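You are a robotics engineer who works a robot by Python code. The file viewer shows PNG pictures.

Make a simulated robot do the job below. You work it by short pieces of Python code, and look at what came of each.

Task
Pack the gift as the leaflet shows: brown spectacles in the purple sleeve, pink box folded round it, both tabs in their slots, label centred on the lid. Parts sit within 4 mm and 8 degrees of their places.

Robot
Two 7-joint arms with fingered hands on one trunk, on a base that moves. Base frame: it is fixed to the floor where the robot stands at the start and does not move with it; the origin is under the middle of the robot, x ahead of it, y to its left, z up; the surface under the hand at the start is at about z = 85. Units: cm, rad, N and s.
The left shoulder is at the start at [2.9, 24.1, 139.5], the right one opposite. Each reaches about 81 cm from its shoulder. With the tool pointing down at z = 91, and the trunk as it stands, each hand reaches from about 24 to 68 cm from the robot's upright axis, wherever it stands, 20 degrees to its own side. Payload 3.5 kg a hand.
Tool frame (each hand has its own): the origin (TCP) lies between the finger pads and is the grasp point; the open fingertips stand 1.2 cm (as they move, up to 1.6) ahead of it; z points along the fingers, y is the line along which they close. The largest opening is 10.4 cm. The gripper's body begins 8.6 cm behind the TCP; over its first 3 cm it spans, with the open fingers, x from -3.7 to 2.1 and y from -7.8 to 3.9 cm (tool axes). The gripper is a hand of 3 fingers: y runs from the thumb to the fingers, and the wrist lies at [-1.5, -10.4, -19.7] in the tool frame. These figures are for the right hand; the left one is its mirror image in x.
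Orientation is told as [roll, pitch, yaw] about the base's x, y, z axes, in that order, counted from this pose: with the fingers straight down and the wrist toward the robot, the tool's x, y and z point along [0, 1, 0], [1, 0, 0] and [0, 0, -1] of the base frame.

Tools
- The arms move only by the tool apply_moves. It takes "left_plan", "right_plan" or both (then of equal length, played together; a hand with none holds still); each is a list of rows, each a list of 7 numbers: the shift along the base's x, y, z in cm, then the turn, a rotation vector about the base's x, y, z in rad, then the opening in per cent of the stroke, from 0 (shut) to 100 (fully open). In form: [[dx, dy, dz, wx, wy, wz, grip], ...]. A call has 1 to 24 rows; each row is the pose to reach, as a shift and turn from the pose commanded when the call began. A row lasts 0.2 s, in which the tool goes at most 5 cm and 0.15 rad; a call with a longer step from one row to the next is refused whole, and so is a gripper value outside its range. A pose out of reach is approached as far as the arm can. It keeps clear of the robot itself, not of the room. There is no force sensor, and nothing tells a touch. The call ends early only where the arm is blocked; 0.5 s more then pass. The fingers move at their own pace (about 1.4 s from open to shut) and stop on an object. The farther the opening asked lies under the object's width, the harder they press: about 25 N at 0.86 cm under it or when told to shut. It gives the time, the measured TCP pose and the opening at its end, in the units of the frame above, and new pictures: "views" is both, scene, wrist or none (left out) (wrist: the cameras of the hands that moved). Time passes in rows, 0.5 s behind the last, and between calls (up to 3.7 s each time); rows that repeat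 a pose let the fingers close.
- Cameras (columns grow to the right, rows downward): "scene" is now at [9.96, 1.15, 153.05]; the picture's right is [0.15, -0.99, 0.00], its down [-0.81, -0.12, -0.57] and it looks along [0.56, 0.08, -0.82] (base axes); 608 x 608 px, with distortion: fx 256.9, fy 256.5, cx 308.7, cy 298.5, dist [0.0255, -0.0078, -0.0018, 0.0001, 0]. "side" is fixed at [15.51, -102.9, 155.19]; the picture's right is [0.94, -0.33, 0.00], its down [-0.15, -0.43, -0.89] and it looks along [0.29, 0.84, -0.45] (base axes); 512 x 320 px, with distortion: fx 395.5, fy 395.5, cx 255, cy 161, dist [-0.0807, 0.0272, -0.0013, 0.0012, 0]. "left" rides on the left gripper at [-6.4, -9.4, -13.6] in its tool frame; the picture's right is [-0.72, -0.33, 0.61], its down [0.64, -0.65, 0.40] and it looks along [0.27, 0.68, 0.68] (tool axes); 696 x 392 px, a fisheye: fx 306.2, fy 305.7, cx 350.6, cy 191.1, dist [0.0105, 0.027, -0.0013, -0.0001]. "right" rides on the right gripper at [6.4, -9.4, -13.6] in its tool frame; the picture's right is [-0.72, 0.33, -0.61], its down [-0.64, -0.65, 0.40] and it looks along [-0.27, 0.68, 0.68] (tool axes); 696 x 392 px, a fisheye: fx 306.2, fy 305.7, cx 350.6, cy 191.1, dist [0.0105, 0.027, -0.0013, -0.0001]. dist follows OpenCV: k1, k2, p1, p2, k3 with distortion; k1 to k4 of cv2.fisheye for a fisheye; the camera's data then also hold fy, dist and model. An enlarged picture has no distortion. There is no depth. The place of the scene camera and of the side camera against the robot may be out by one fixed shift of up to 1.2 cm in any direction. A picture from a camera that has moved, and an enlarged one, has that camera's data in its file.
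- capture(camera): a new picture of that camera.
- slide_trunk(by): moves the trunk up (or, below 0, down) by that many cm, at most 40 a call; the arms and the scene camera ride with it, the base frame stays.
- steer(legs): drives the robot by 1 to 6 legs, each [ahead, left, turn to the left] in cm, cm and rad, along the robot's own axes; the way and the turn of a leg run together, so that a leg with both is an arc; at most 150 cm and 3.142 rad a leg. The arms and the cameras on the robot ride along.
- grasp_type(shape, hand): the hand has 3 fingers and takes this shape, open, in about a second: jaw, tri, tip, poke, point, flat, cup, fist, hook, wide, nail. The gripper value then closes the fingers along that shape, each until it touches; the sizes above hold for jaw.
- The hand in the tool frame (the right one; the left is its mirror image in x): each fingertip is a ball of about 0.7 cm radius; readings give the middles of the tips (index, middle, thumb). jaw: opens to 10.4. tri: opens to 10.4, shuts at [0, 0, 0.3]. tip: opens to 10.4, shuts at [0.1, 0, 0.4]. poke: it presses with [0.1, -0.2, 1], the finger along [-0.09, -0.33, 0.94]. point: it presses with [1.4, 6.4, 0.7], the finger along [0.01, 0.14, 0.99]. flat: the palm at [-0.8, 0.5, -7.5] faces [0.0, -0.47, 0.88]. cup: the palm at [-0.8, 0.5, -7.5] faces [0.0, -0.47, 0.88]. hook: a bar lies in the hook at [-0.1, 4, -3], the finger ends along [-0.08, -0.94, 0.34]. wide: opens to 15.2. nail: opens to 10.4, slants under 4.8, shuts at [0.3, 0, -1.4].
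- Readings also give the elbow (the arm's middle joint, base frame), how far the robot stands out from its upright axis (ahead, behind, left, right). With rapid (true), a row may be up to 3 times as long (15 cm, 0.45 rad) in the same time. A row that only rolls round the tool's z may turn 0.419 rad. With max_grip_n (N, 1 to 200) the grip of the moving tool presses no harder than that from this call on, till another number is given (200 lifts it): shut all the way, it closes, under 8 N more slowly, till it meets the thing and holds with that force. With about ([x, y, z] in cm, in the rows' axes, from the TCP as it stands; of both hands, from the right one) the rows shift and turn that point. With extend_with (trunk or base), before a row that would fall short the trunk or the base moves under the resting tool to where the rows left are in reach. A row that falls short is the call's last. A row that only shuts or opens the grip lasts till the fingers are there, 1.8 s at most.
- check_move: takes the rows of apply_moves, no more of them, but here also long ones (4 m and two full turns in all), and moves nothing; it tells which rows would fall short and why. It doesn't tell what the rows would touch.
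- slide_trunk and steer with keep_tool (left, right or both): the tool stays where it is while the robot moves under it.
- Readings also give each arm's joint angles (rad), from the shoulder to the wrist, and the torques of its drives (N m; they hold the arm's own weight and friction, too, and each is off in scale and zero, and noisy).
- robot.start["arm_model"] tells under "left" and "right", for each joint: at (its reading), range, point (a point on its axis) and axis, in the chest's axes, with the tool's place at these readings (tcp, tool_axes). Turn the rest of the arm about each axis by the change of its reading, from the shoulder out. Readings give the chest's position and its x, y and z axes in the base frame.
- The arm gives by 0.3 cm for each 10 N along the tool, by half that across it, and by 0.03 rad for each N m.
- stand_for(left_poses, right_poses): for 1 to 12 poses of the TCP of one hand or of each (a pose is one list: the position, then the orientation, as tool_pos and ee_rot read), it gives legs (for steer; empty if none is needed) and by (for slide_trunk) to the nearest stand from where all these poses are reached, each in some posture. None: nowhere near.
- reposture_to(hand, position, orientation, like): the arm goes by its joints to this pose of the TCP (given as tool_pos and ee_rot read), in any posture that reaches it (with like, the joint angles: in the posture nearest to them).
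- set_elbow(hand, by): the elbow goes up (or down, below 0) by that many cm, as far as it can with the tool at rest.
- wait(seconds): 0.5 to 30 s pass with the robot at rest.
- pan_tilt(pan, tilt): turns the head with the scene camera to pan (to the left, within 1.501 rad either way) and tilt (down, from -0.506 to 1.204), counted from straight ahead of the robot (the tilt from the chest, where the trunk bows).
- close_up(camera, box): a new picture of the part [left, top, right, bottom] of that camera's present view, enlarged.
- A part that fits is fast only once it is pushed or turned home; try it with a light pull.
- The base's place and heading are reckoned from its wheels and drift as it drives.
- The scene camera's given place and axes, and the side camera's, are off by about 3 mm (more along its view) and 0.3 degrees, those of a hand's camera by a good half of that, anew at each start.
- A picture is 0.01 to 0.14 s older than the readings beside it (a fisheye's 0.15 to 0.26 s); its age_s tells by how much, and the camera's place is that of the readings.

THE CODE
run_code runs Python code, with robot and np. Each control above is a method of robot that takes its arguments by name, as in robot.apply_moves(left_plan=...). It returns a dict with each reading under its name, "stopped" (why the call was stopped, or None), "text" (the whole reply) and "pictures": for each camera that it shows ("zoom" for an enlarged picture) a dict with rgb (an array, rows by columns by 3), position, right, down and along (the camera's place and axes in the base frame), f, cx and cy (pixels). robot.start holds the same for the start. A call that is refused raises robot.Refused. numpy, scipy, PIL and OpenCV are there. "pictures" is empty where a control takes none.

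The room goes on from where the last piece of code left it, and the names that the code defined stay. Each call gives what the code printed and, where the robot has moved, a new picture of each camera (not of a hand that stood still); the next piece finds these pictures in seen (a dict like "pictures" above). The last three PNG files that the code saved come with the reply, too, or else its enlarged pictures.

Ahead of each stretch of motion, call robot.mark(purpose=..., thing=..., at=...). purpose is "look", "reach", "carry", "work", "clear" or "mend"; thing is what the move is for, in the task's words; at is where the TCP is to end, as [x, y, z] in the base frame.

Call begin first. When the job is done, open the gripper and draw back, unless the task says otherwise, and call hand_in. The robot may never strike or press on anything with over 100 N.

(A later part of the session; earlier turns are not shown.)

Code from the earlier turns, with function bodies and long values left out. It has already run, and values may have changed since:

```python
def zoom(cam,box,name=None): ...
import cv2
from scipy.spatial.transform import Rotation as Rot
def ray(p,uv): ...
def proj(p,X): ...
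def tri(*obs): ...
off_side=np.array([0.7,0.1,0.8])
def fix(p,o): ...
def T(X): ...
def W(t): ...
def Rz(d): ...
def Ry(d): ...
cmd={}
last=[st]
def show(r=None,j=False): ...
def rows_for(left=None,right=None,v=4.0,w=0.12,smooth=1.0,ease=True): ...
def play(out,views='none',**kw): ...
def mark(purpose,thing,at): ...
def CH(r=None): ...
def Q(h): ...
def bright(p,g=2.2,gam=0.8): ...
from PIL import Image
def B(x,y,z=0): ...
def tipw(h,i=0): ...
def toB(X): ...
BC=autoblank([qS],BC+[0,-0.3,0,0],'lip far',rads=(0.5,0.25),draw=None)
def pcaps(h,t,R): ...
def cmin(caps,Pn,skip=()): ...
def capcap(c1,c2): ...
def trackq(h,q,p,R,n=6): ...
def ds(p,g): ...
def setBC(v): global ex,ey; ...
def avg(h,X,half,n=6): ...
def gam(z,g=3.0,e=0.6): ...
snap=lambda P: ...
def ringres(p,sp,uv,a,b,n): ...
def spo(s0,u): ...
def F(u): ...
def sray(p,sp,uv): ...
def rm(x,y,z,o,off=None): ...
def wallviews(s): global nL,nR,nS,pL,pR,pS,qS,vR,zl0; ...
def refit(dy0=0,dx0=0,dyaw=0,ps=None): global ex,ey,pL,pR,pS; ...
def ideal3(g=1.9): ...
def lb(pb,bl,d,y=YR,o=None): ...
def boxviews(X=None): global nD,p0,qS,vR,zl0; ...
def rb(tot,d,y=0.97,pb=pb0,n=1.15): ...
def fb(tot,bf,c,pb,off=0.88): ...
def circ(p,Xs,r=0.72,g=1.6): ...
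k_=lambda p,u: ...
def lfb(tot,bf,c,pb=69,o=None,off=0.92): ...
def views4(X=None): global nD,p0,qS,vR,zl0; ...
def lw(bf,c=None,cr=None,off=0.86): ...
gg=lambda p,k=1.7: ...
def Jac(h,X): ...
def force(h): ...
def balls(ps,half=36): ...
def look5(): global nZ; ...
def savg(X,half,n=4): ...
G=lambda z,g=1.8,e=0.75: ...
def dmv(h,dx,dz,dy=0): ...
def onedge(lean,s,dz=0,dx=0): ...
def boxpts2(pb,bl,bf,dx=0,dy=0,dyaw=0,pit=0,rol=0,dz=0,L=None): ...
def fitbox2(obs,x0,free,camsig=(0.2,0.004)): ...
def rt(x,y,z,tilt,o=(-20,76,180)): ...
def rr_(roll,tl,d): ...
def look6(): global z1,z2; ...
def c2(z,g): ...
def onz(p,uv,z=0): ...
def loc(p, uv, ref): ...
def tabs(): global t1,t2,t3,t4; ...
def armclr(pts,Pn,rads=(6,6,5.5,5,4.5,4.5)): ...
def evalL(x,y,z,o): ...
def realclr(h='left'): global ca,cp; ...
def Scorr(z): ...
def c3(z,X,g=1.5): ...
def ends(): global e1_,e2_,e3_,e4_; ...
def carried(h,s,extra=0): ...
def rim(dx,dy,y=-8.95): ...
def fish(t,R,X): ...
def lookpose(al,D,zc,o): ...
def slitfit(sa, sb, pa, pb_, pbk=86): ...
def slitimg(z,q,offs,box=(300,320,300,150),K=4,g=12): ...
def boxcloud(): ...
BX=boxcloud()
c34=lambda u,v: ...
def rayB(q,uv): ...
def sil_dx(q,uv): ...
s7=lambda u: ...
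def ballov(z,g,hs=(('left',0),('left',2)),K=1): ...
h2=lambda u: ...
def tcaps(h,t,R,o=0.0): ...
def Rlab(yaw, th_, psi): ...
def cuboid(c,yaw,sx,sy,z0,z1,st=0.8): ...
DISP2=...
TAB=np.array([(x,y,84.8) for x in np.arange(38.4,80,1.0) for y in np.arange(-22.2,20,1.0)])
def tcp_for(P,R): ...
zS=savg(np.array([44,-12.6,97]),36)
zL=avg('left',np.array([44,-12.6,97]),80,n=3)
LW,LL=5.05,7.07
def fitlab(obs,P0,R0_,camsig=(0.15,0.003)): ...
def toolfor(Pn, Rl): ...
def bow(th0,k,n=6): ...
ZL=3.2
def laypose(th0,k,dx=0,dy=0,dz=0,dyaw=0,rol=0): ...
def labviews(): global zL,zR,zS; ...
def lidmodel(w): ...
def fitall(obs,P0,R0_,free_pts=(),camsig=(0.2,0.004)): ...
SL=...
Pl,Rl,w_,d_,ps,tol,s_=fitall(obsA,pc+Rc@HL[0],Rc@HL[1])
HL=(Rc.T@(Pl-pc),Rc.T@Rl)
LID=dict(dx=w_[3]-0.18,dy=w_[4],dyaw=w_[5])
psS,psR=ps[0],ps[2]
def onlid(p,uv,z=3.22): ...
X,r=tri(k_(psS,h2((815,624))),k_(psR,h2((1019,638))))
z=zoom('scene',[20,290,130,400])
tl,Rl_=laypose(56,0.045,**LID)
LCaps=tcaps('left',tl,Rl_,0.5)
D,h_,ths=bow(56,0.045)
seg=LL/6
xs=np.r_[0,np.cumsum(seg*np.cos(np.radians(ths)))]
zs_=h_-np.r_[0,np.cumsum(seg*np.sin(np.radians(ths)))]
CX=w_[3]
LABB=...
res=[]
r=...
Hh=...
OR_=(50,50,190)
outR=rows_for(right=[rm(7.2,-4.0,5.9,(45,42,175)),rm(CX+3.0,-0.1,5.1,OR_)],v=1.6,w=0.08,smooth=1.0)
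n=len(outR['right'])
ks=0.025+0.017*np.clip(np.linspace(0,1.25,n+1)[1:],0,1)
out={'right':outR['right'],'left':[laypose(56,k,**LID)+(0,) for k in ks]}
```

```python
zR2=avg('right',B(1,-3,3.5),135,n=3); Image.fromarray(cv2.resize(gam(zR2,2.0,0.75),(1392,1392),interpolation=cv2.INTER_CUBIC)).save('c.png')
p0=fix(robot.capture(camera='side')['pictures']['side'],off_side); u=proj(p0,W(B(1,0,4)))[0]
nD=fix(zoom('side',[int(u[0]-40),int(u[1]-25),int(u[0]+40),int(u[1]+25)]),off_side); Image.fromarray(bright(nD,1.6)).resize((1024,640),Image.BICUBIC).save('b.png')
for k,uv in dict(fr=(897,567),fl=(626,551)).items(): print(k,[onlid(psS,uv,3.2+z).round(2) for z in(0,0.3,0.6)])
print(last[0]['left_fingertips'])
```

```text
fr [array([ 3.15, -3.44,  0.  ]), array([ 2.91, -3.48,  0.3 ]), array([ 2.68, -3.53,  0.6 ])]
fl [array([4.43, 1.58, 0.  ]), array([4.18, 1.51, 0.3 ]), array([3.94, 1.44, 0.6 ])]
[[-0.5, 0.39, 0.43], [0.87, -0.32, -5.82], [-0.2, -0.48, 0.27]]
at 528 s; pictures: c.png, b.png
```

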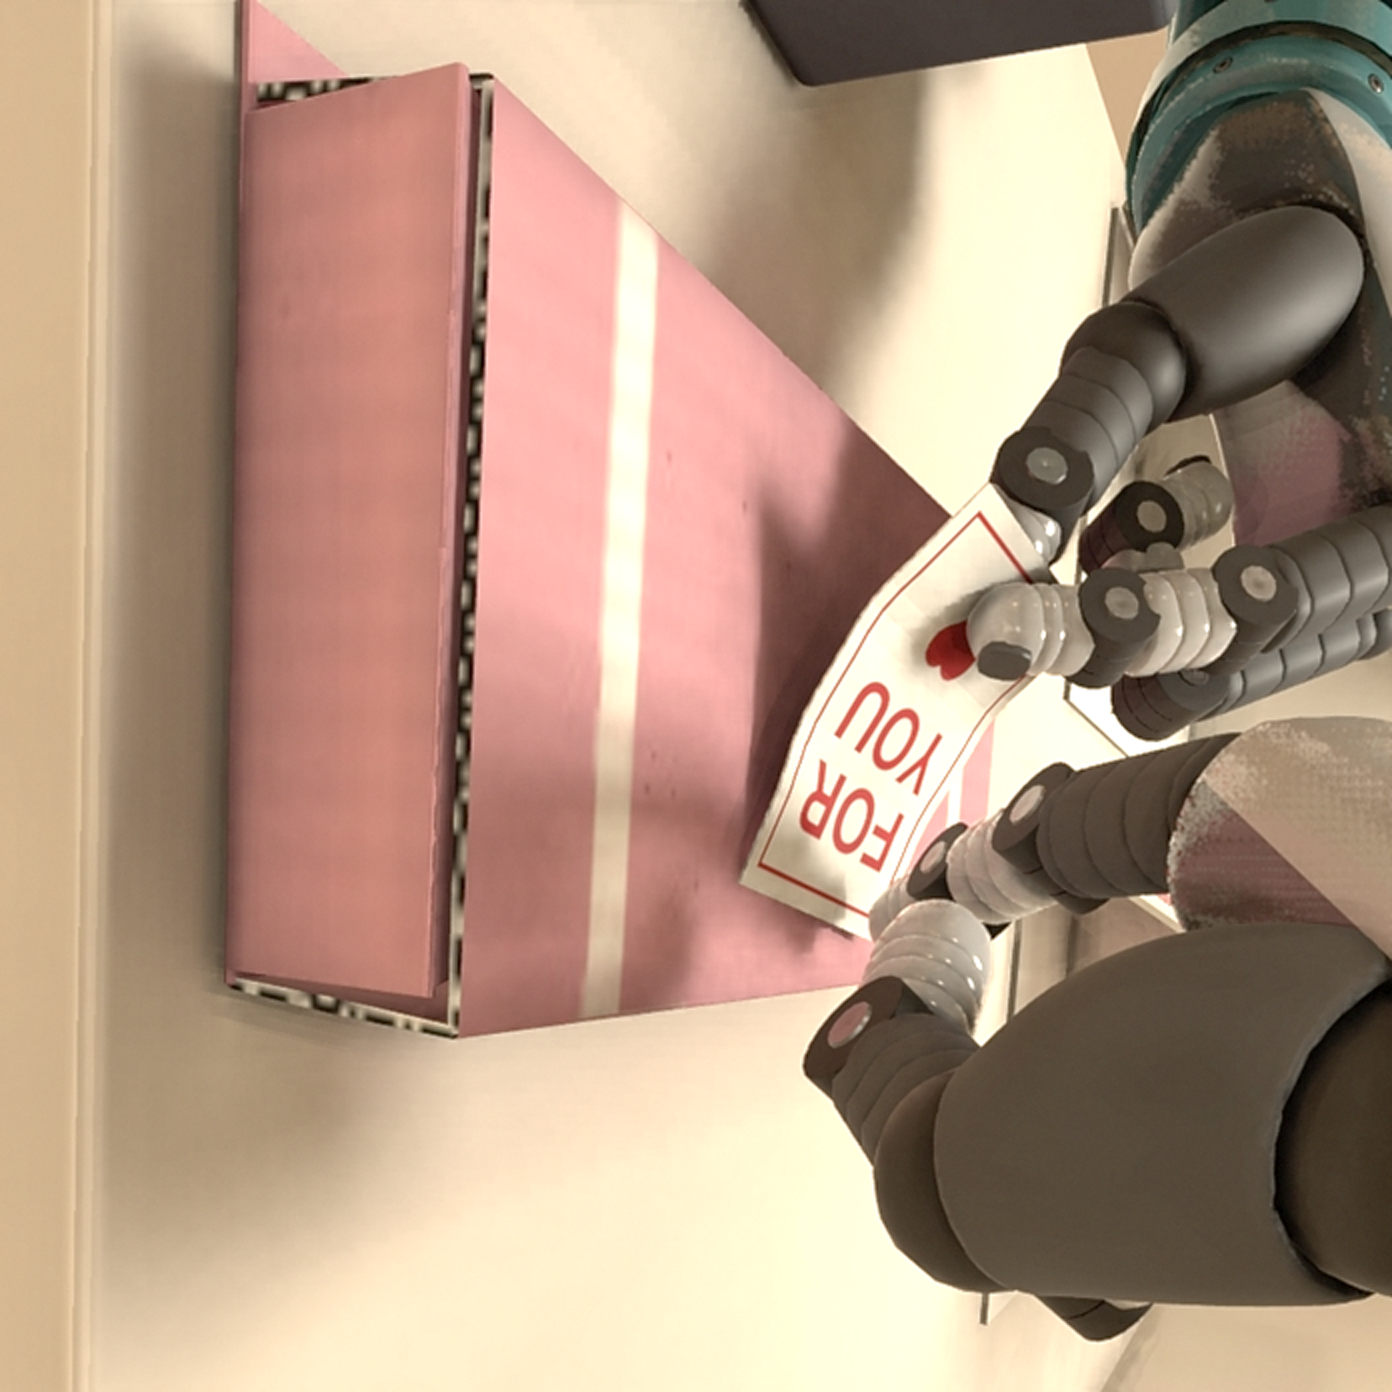

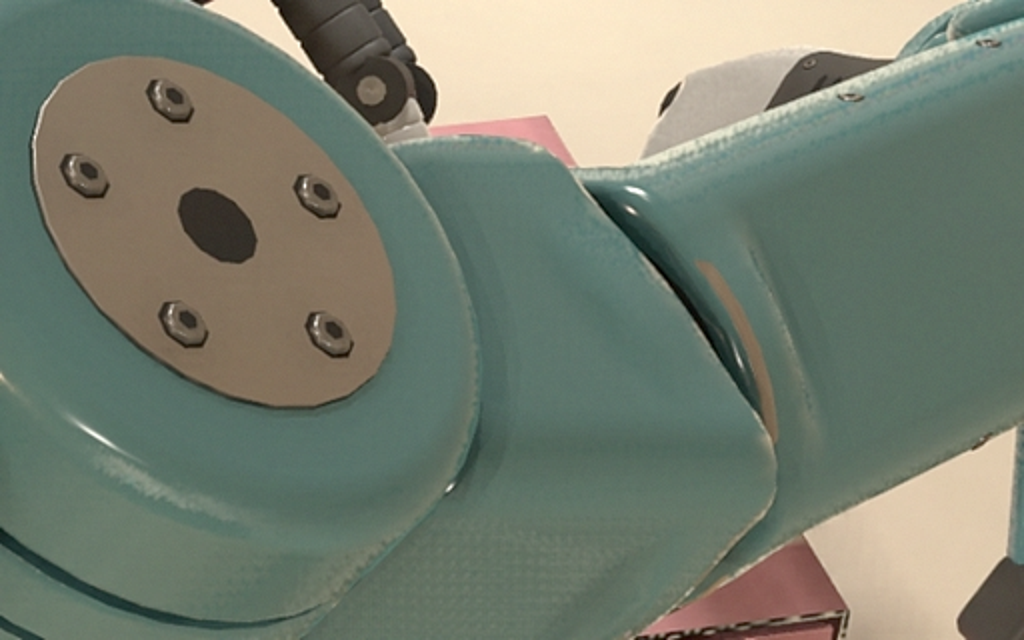

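```python
seqL=[laypose(56,k,**LID)+(0,) for k in(0.039,0.033,0.025,0.016,0.007)]+[laypose(56,0,dz=z,**LID)+(0,) for z in(0.1,0.6,0.9)]
pr,Rr_=cmd['right']; pe=rm(CX+5.2,-0.3,5.4,OR_)[0]
seqR=[(pr+(pe-pr)*u,Rr_,100) for u in(0.12,0.35,0.6,0.82,0.95,1,1,1)]
mark('mend','label',seqL[-1][0])
play({'left':seqL,'right':seqR}); show(); print(last[0]['left_fingertips'])
def labviews():
    global zS,zL,zR
    zS=savg(B(0.5,0,4),50); zL=avg('left',B(2.5,0,4),100,n=3); zR=avg('right',B(1,-3,3.5),135,n=3)
    for z,g,f in((zS,1.4,'a'),(zL,2.0,'b'),(zR,2.0,'c')): Image.fromarray(cv2.resize(gam(z,g,0.75),(1392,1392),interpolation=cv2.INTER_CUBIC)).save(f+'.png')
labviews()
```

```text
t 530.7 stopped None base [ 10.6  -22.55] 7.9 chest z 126.6
  left [ 65.26 -10.73  94.01] [ 10.49  38.04 -48.19] w 0.02 err [-0.09  0.06 -0.07] 0.004 elb [ 22.65  14.96 100.89]
  right [ 75.1  -15.47  91.22] [127.2    0.29 -39.99] w 9.6 err [-0.3   0.09  0.04] 0.003 elb [ 46.92 -37.86 116.5 ]
[[-0.5, 0.39, 0.43], [0.87, -0.32, -5.82], [-0.32, -0.55, 0.21]]
at 531 s; pictures: scene, right, left, side, a.png, b.png, c.png
```

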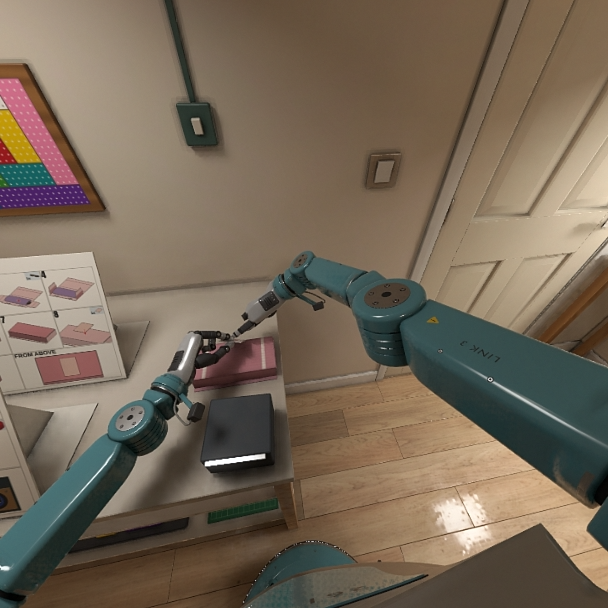

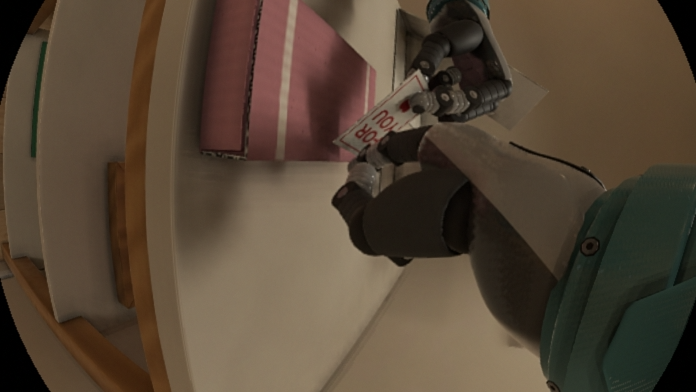

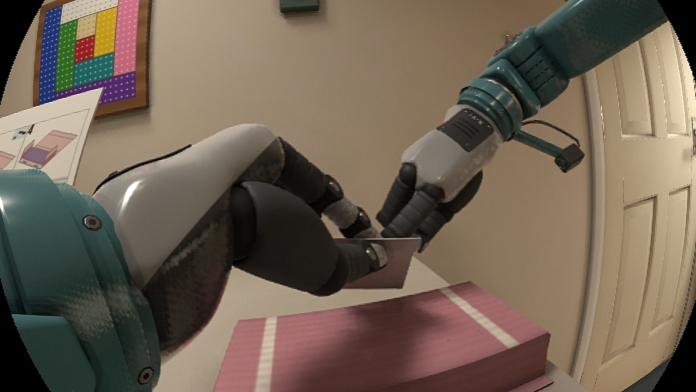

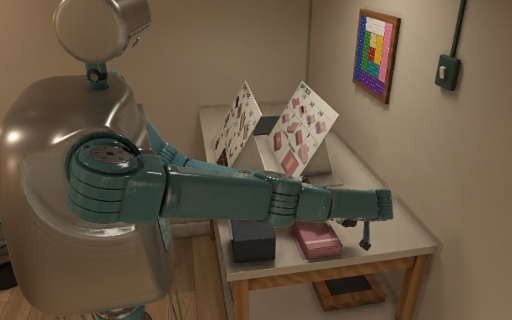

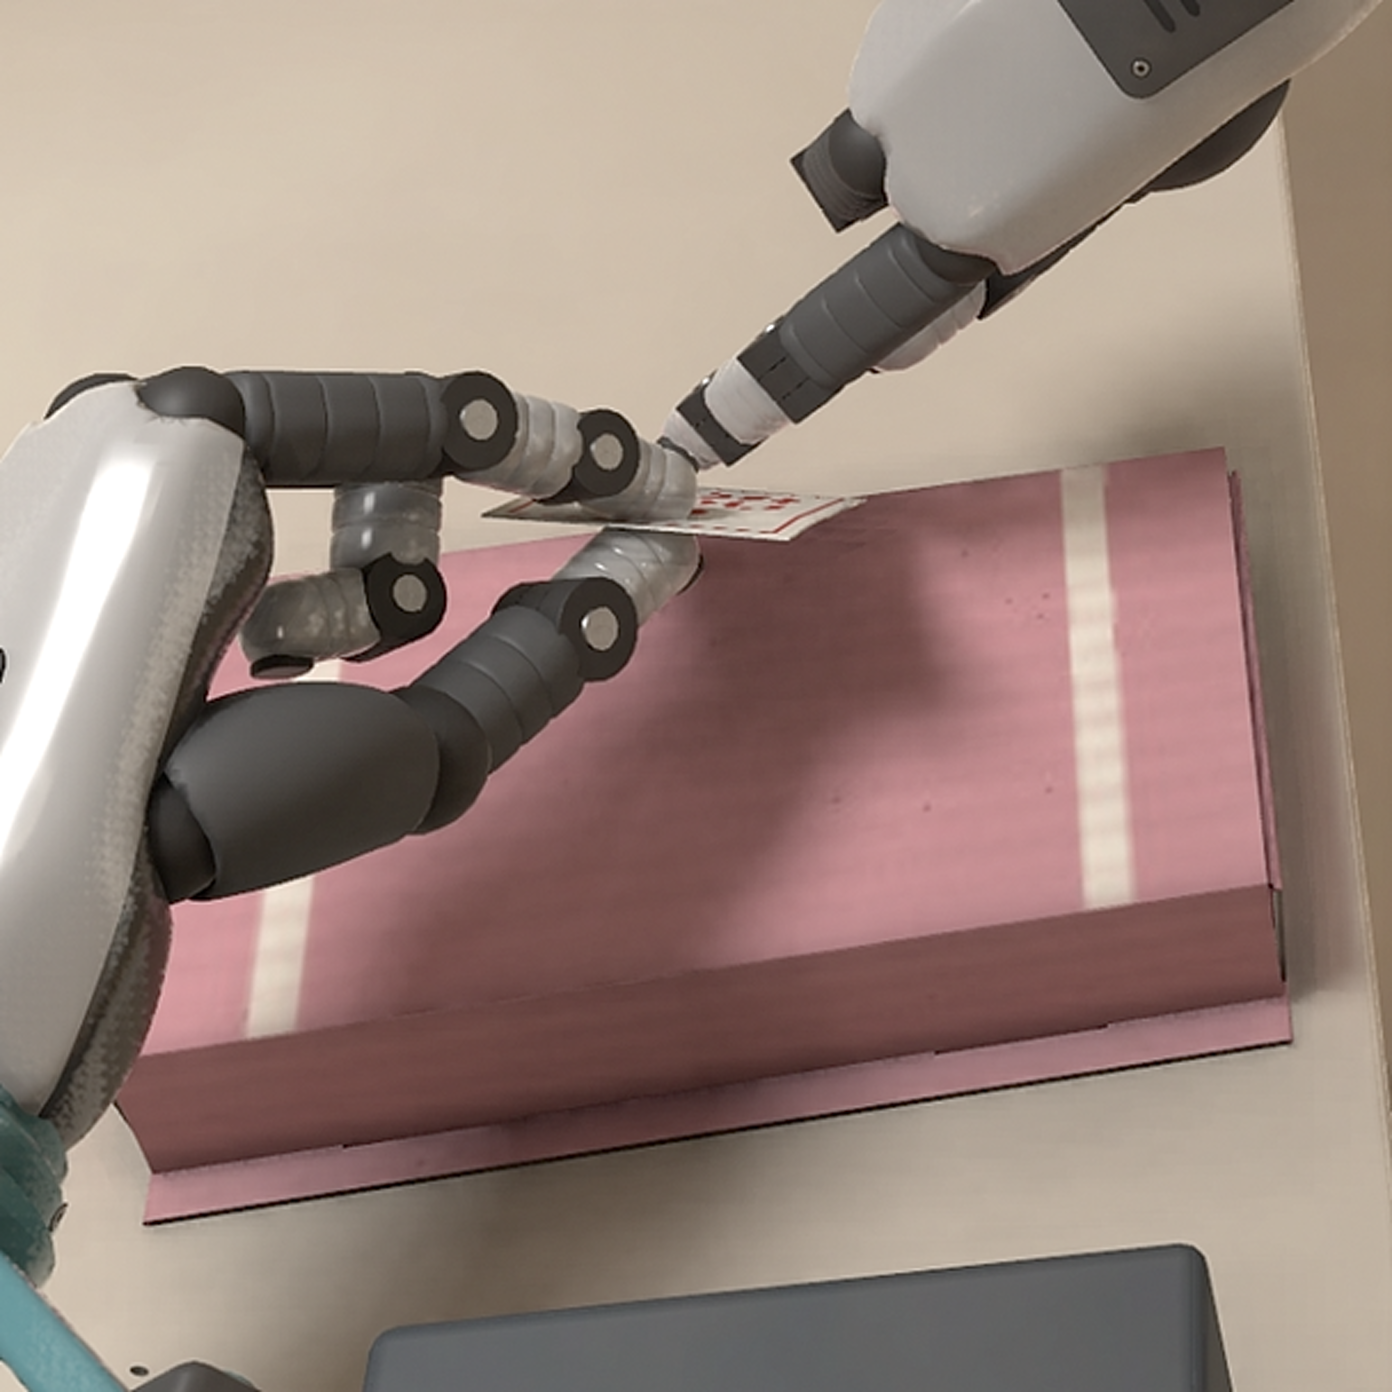

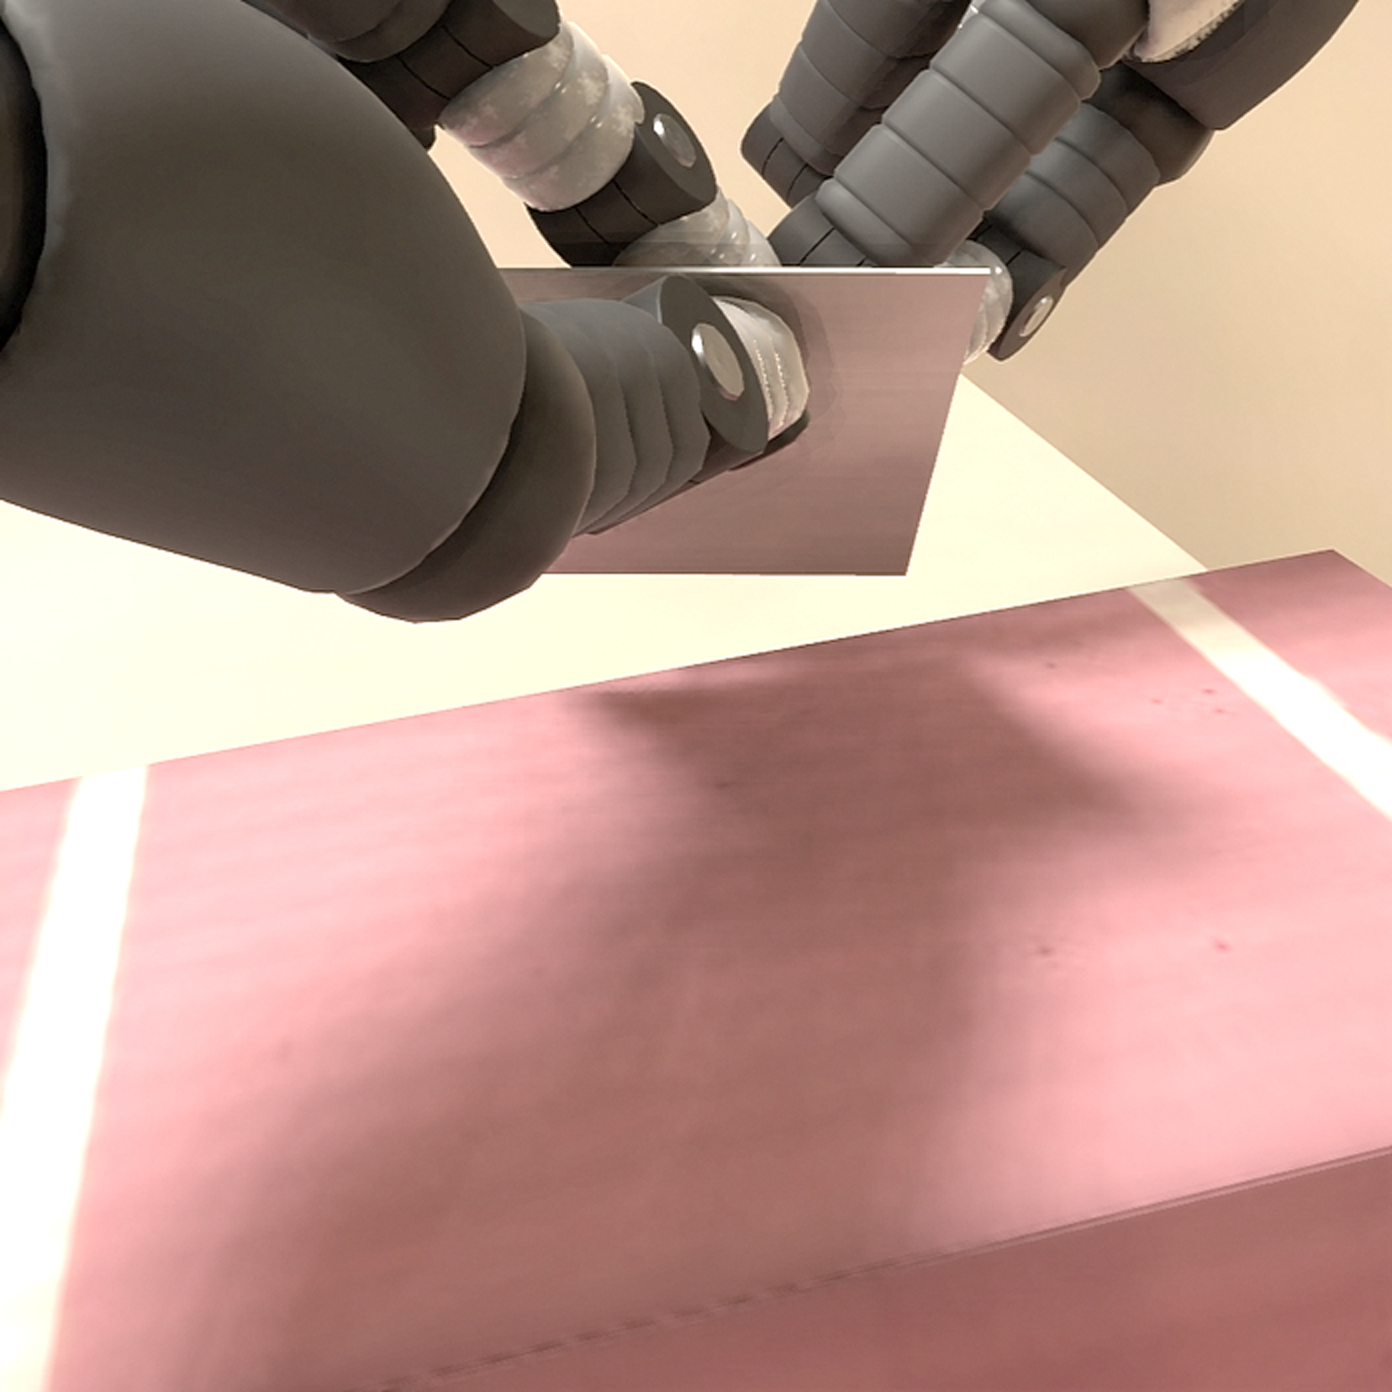

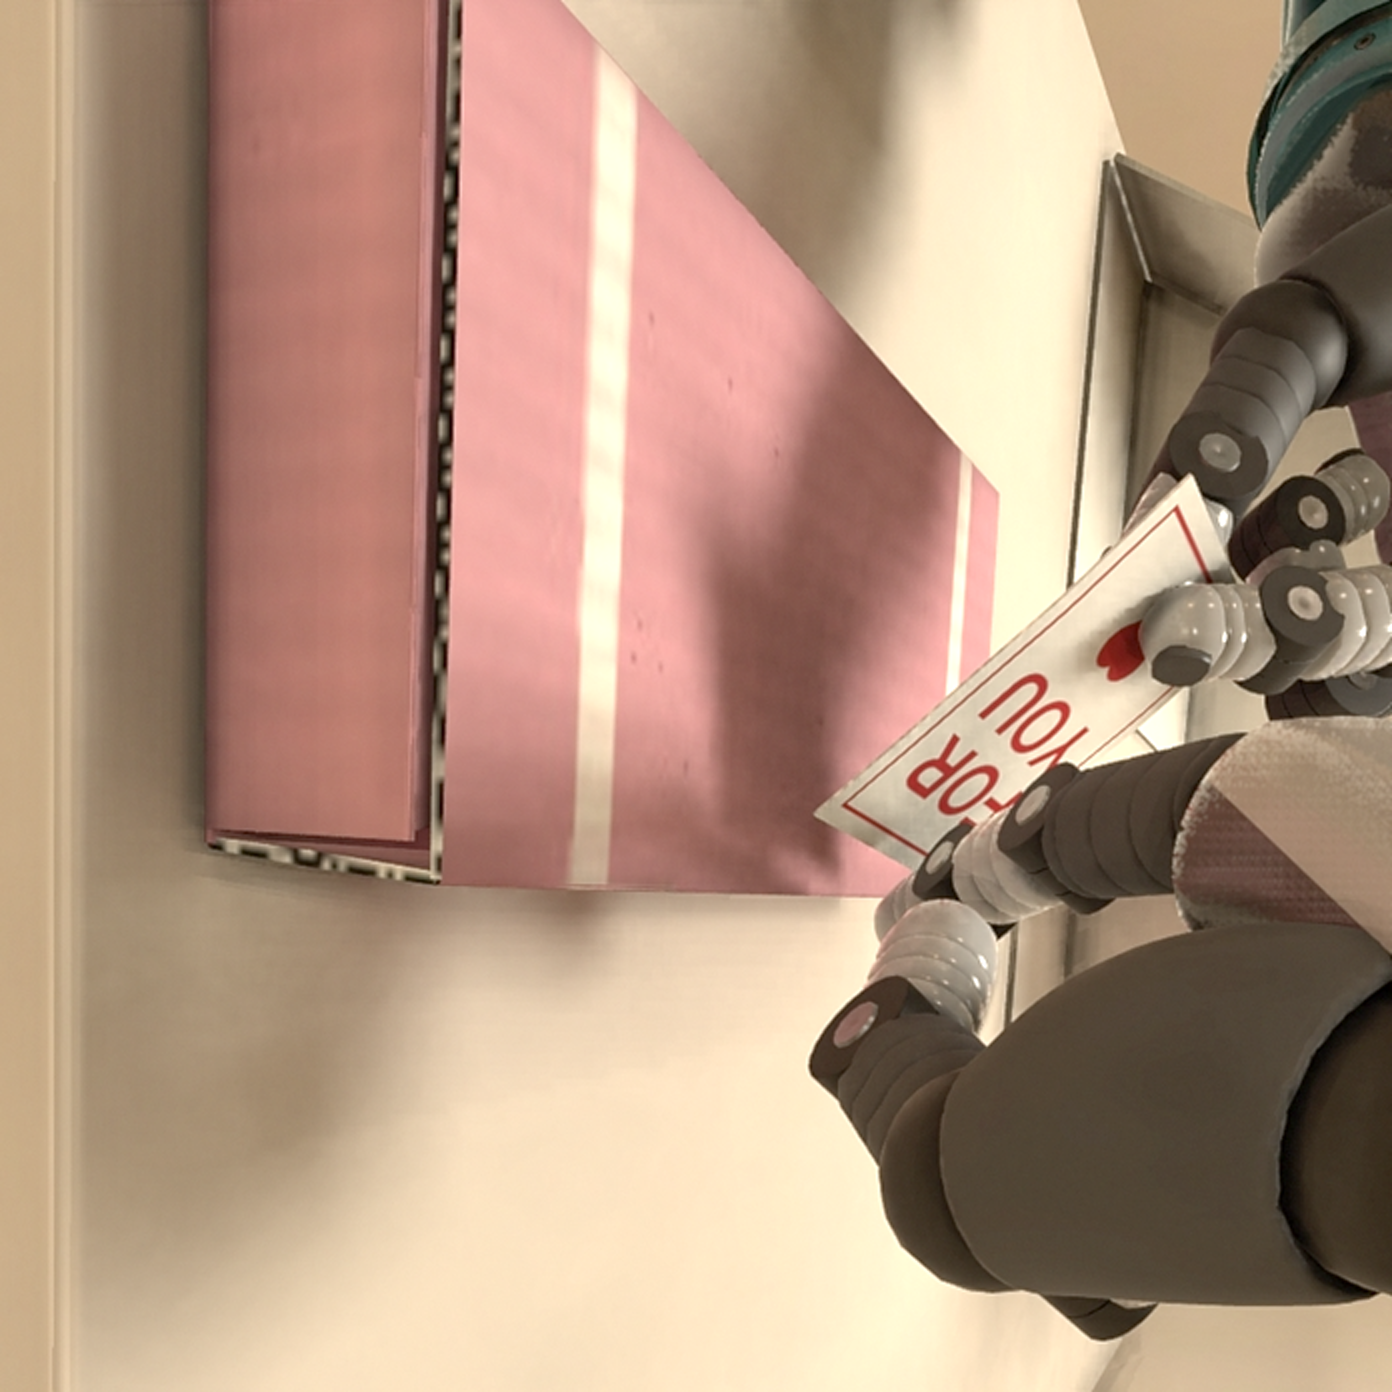

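```python
SL2={k:(u[0]-1,u[1]-1.5) for k,u in SL.items() if k!='FL'}
obsA=[(zS,dict(SL2,nl=(481,516),nr=(790,541),fr=(868,497))),
      (zL,{'BR':(1333,549),'bri':(1128,587),'bro':(1186,577),'blo':(79,777),'bli':(148,765),'nr':(989,270),'fr':(906,575)}),
      (zR,{'BR':(441,885),'FL':(999,493),'bro':(570,886),'bri':(607,887),'fro':(597,42),'fri':(638,91),'fli':(963,453),'flo':(973,463),'fr':(813,814),'nr':(1192,474)})]
pc,Rc=cmd['left']
Pl,Rl,w_,d_,ps,tol,s_=fitall(obsA,pc+Rc@HL[0],Rc@HL[1])
print('label ypr vs lid',Rot.from_matrix(Rz(-BC[3]-w_[5])@Rl).as_euler('ZYX',degrees=True).round(1))
Pin=(tipw('left',0)+tipw('left',2))/2; print('pinch in label',Rl.T@(Pin-Pl))
HL0=HL; HL=(Rc.T@(Pl-pc),Rc.T@Rl); print('change in label frame',np.degrees(Rot.from_matrix(HL0[1].T@HL[1]).as_rotvec()))
LID=dict(dx=w_[3]-0.18,dy=w_[4],dyaw=w_[5]); cp,ca=CH()
for th0 in(44,48,52,56):
    for k in(0,0.02,0.03,0.04):
        D,h_,ths=bow(th0,k); t,R=laypose(th0,k,**LID); c=tcaps('left',t,R,0.3)
        print(th0,k,'D %.2f h %.2f tip %.0f'%(D,h_,ths[-1]),'disp',*cmin(c,DISP2),'box',*cmin(c,BX),'tab',*cmin(c,TAB),'rot %.0f'%np.degrees(np.linalg.norm(Rot.from_matrix(R@Rc.T).as_rotvec())))
```

```text
max res 0.08 rms 0.027 lid [4.88 6.57 7.41 0.37 0.04 0.07] cams [[-0.07, 0.04, 0.14], [-0.06, 0.26, 0.02], [0.05, -0.31, -0.09]]
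  nl [-0.14  2.27  7.  ]
  nr [-1.17 -2.65  6.48]
  fr [ 3.67 -3.12  1.34]
  fl [4.69 1.8  1.86]
label ypr vs lid [-5.5 46.6  8.6]
pinch in label [ 0.99 -0.33 -0.17]
change in label frame [12.86 -9.64 -2.73]
44 0 D 5.09 h 4.91 tip 44 disp 0.5 wrist box 2.2 t2 tab 4.5 wrist rot 13
44 0.02 D 5.88 h 3.85 tip 26 disp 0.0 wrist box 1.2 t2 tab 3.5 wrist rot 13
44 0.03 D 6.22 h 3.13 tip 16 disp -0.1 wrist box 0.4 t2 tab 2.8 wrist rot 13
44 0.04 D 6.45 h 2.34 tip 5 disp -0.4 cam box -0.3 t2 tab 2.0 wrist rot 13
48 0 D 4.73 h 5.25 tip 48 disp 1.2 wrist box 2.7 t2 tab 6.0 t2 rot 13
48 0.02 D 5.56 h 4.31 tip 31 disp 0.6 wrist box 1.8 t2 tab 5.1 t2 rot 13
48 0.03 D 5.95 h 3.63 tip 21 disp 0.3 wrist box 1.1 t2 tab 4.4 t2 rot 13
48 0.04 D 6.26 h 2.84 tip 9 disp -0.0 wrist box 0.3 t2 tab 3.6 t2 rot 13
52 0 D 4.35 h 5.57 tip 52 disp 2.1 wrist box 3.1 t3 tab 6.5 t2 rot 14
52 0.02 D 5.19 h 4.75 tip 36 disp 1.5 wrist box 2.3 t3 tab 5.7 t2 rot 14
52 0.03 D 5.64 h 4.11 tip 26 disp 1.0 wrist box 1.7 t3 tab 5.0 t3 rot 14
52 0.04 D 6.01 h 3.35 tip 14 disp 0.6 wrist box 1.0 t2 tab 4.3 t2 rot 14
56 0 D 3.95 h 5.86 tip 56 disp 3.1 wrist box 3.4 t3 tab 6.8 t3 rot 16
56 0.02 D 4.79 h 5.16 tip 41 disp 2.5 wrist box 2.7 t3 tab 6.1 t3 rot 16
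56 0.03 D 5.27 h 4.59 tip 31 disp 2.0 wrist box 2.2 t3 tab 5.5 t3 rot 16
56 0.04 D 5.72 h 3.86 tip 20 disp 1.5 wrist box 1.4 t3 tab 4.8 t3 rot 16
at 531 s; pictures: none, as the robot has not moved
```

```python
TH0=53; CX,CY=w_[3],w_[4]; seg=LL/6; FR_=np.array([0,0.333,0.6,0.8,0.933,1.0])
def shape2(phi,th0=None):
    th0=th0 or TH0; a=np.radians(phi+(th0-phi)*FR_); return np.r_[0,np.cumsum(seg*np.cos(a))],np.r_[0,np.cumsum(seg*np.sin(a))],a
def pinpose(phi,dz=0,dx=0,dy=0,dyaw=0,th0=None):
    X,Z,a=shape2(phi,th0); yw=BC[3]+LID['dyaw']+dyaw
    return toolfor(B(CX+LL/2+dx,CY+dy,ZL+dz)-X[-1]*(Rz(yw)@[1,0,0])+[0,0,Z[-1]],Rz(yw)@Ry(th0 or TH0))
def ballat(phi,gap=0,s0=1.65,dz=0,r=0.68):
    X,Z,a=shape2(phi); s=s0-r*np.radians(TH0-phi); an=np.interp(s,(np.arange(6)+.5)*seg,a) if phi>0 else 0
    an=min(an,np.radians(phi)*1.3); S=np.arange(7)*seg
    return np.array([CX+LL/2-np.interp(s,S,X)+(r+gap)*np.sin(an),CY,ZL+0.04+dz+np.interp(s,S,Z)+(r+gap)*np.cos(an)])
for phi in(53,40,27,13,0):
    t,R=pinpose(phi); c=tcaps('left',t,R,0.3); b=ballat(phi); print(phi,b,'disp',*cmin(c,DISP2),'box',*cmin(c,BX),'RH',capcap(c,pcaps('right',*rm(*b,OR_)[:2])))
tA,RA=pinpose(53,dz=0.35); bA=ballat(53,gap=0.45,dz=0.35); print(bA)
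outL=rows_for(left=[(tA,RA,0)],v=0.5,w=0.05)['left']; n=len(outL); pr,Rr_=cmd['right']; pe=rm(*bA,OR_)[0]
outR=[(pr+(pe-pr)*(3*u*u-2*u**3),Rr_,100) for u in np.clip(np.linspace(-0.5,1,n+1)[1:],0,1)]
for (t,R,_),(p_,_,_) in zip(outL,outR):
    Pn=t+R@HL[0]; Rl_=R@HL[1]; G_=np.array([Pn+Rl_@[s,y,0] for s in np.linspace(0,LL,15) for y in np.linspace(-2.5,2.5,11)]); print(round(G_[:,2].min()-BC[2]-3.2,2),cmin(pcaps('right',p_,Rr_),G_)[0],end=' | ')
```

```text
53 [3.45 0.04 4.97] disp 2.4 wrist box 3.2 t3 RH (np.float64(0.8), 'i3', 'index')
40 [3.24 0.04 4.71] disp 2.0 wrist box 2.8 t3 RH (np.float64(0.8), 'i3', 'index2')
27 [3.08 0.04 4.44] disp 1.7 wrist box 2.4 t2 RH (np.float64(0.9), 'i3', 'index2')
13 [2.95 0.04 4.16] disp 1.2 wrist box 1.8 t3 RH (np.float64(1.1), 'i3', 'index')
0 [2.88 0.04 3.92] disp 0.9 wrist box 1.2 t3 RH (np.float64(1.2), 'i3', 'index')
[3.81 0.04 5.59]
1.29 0.5 | 1.18 0.6 | 1.02 0.8 | 0.85 0.9 | 0.69 0.8 | 0.52 0.7 | 0.41 0.5 | 0.35 0.5 |
at 531 s; pictures: none, as the robot has not moved
```

```python
mark('carry','label',tA)
play({'left':outL,'right':outR}); show(); print(last[0]['left_fingertips'],toB(tipw('right')))
labviews()
```

```text
t 532.6 stopped None base [ 10.6  -22.55] 7.9 chest z 126.72
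  left [ 64.96 -10.4   93.27] [ 24.64  30.31 -52.08] w 0.02 err [-0.2   0.17  0.01] 0.004 elb [ 22.41  14.82 100.48]
  right [ 73.37 -15.12  91.41] [127.2    0.29 -39.99] w 9.6 err [-0.31  0.12  0.04] 0.003 elb [ 48.07 -43.43 117.22]
[[-0.5, 0.39, 0.43], [0.87, -0.32, -5.82], [-0.32, -0.55, 0.21]] [3.64 0.02 5.57]
at 533 s; pictures: scene, right, left, side, a.png, b.png, c.png
```

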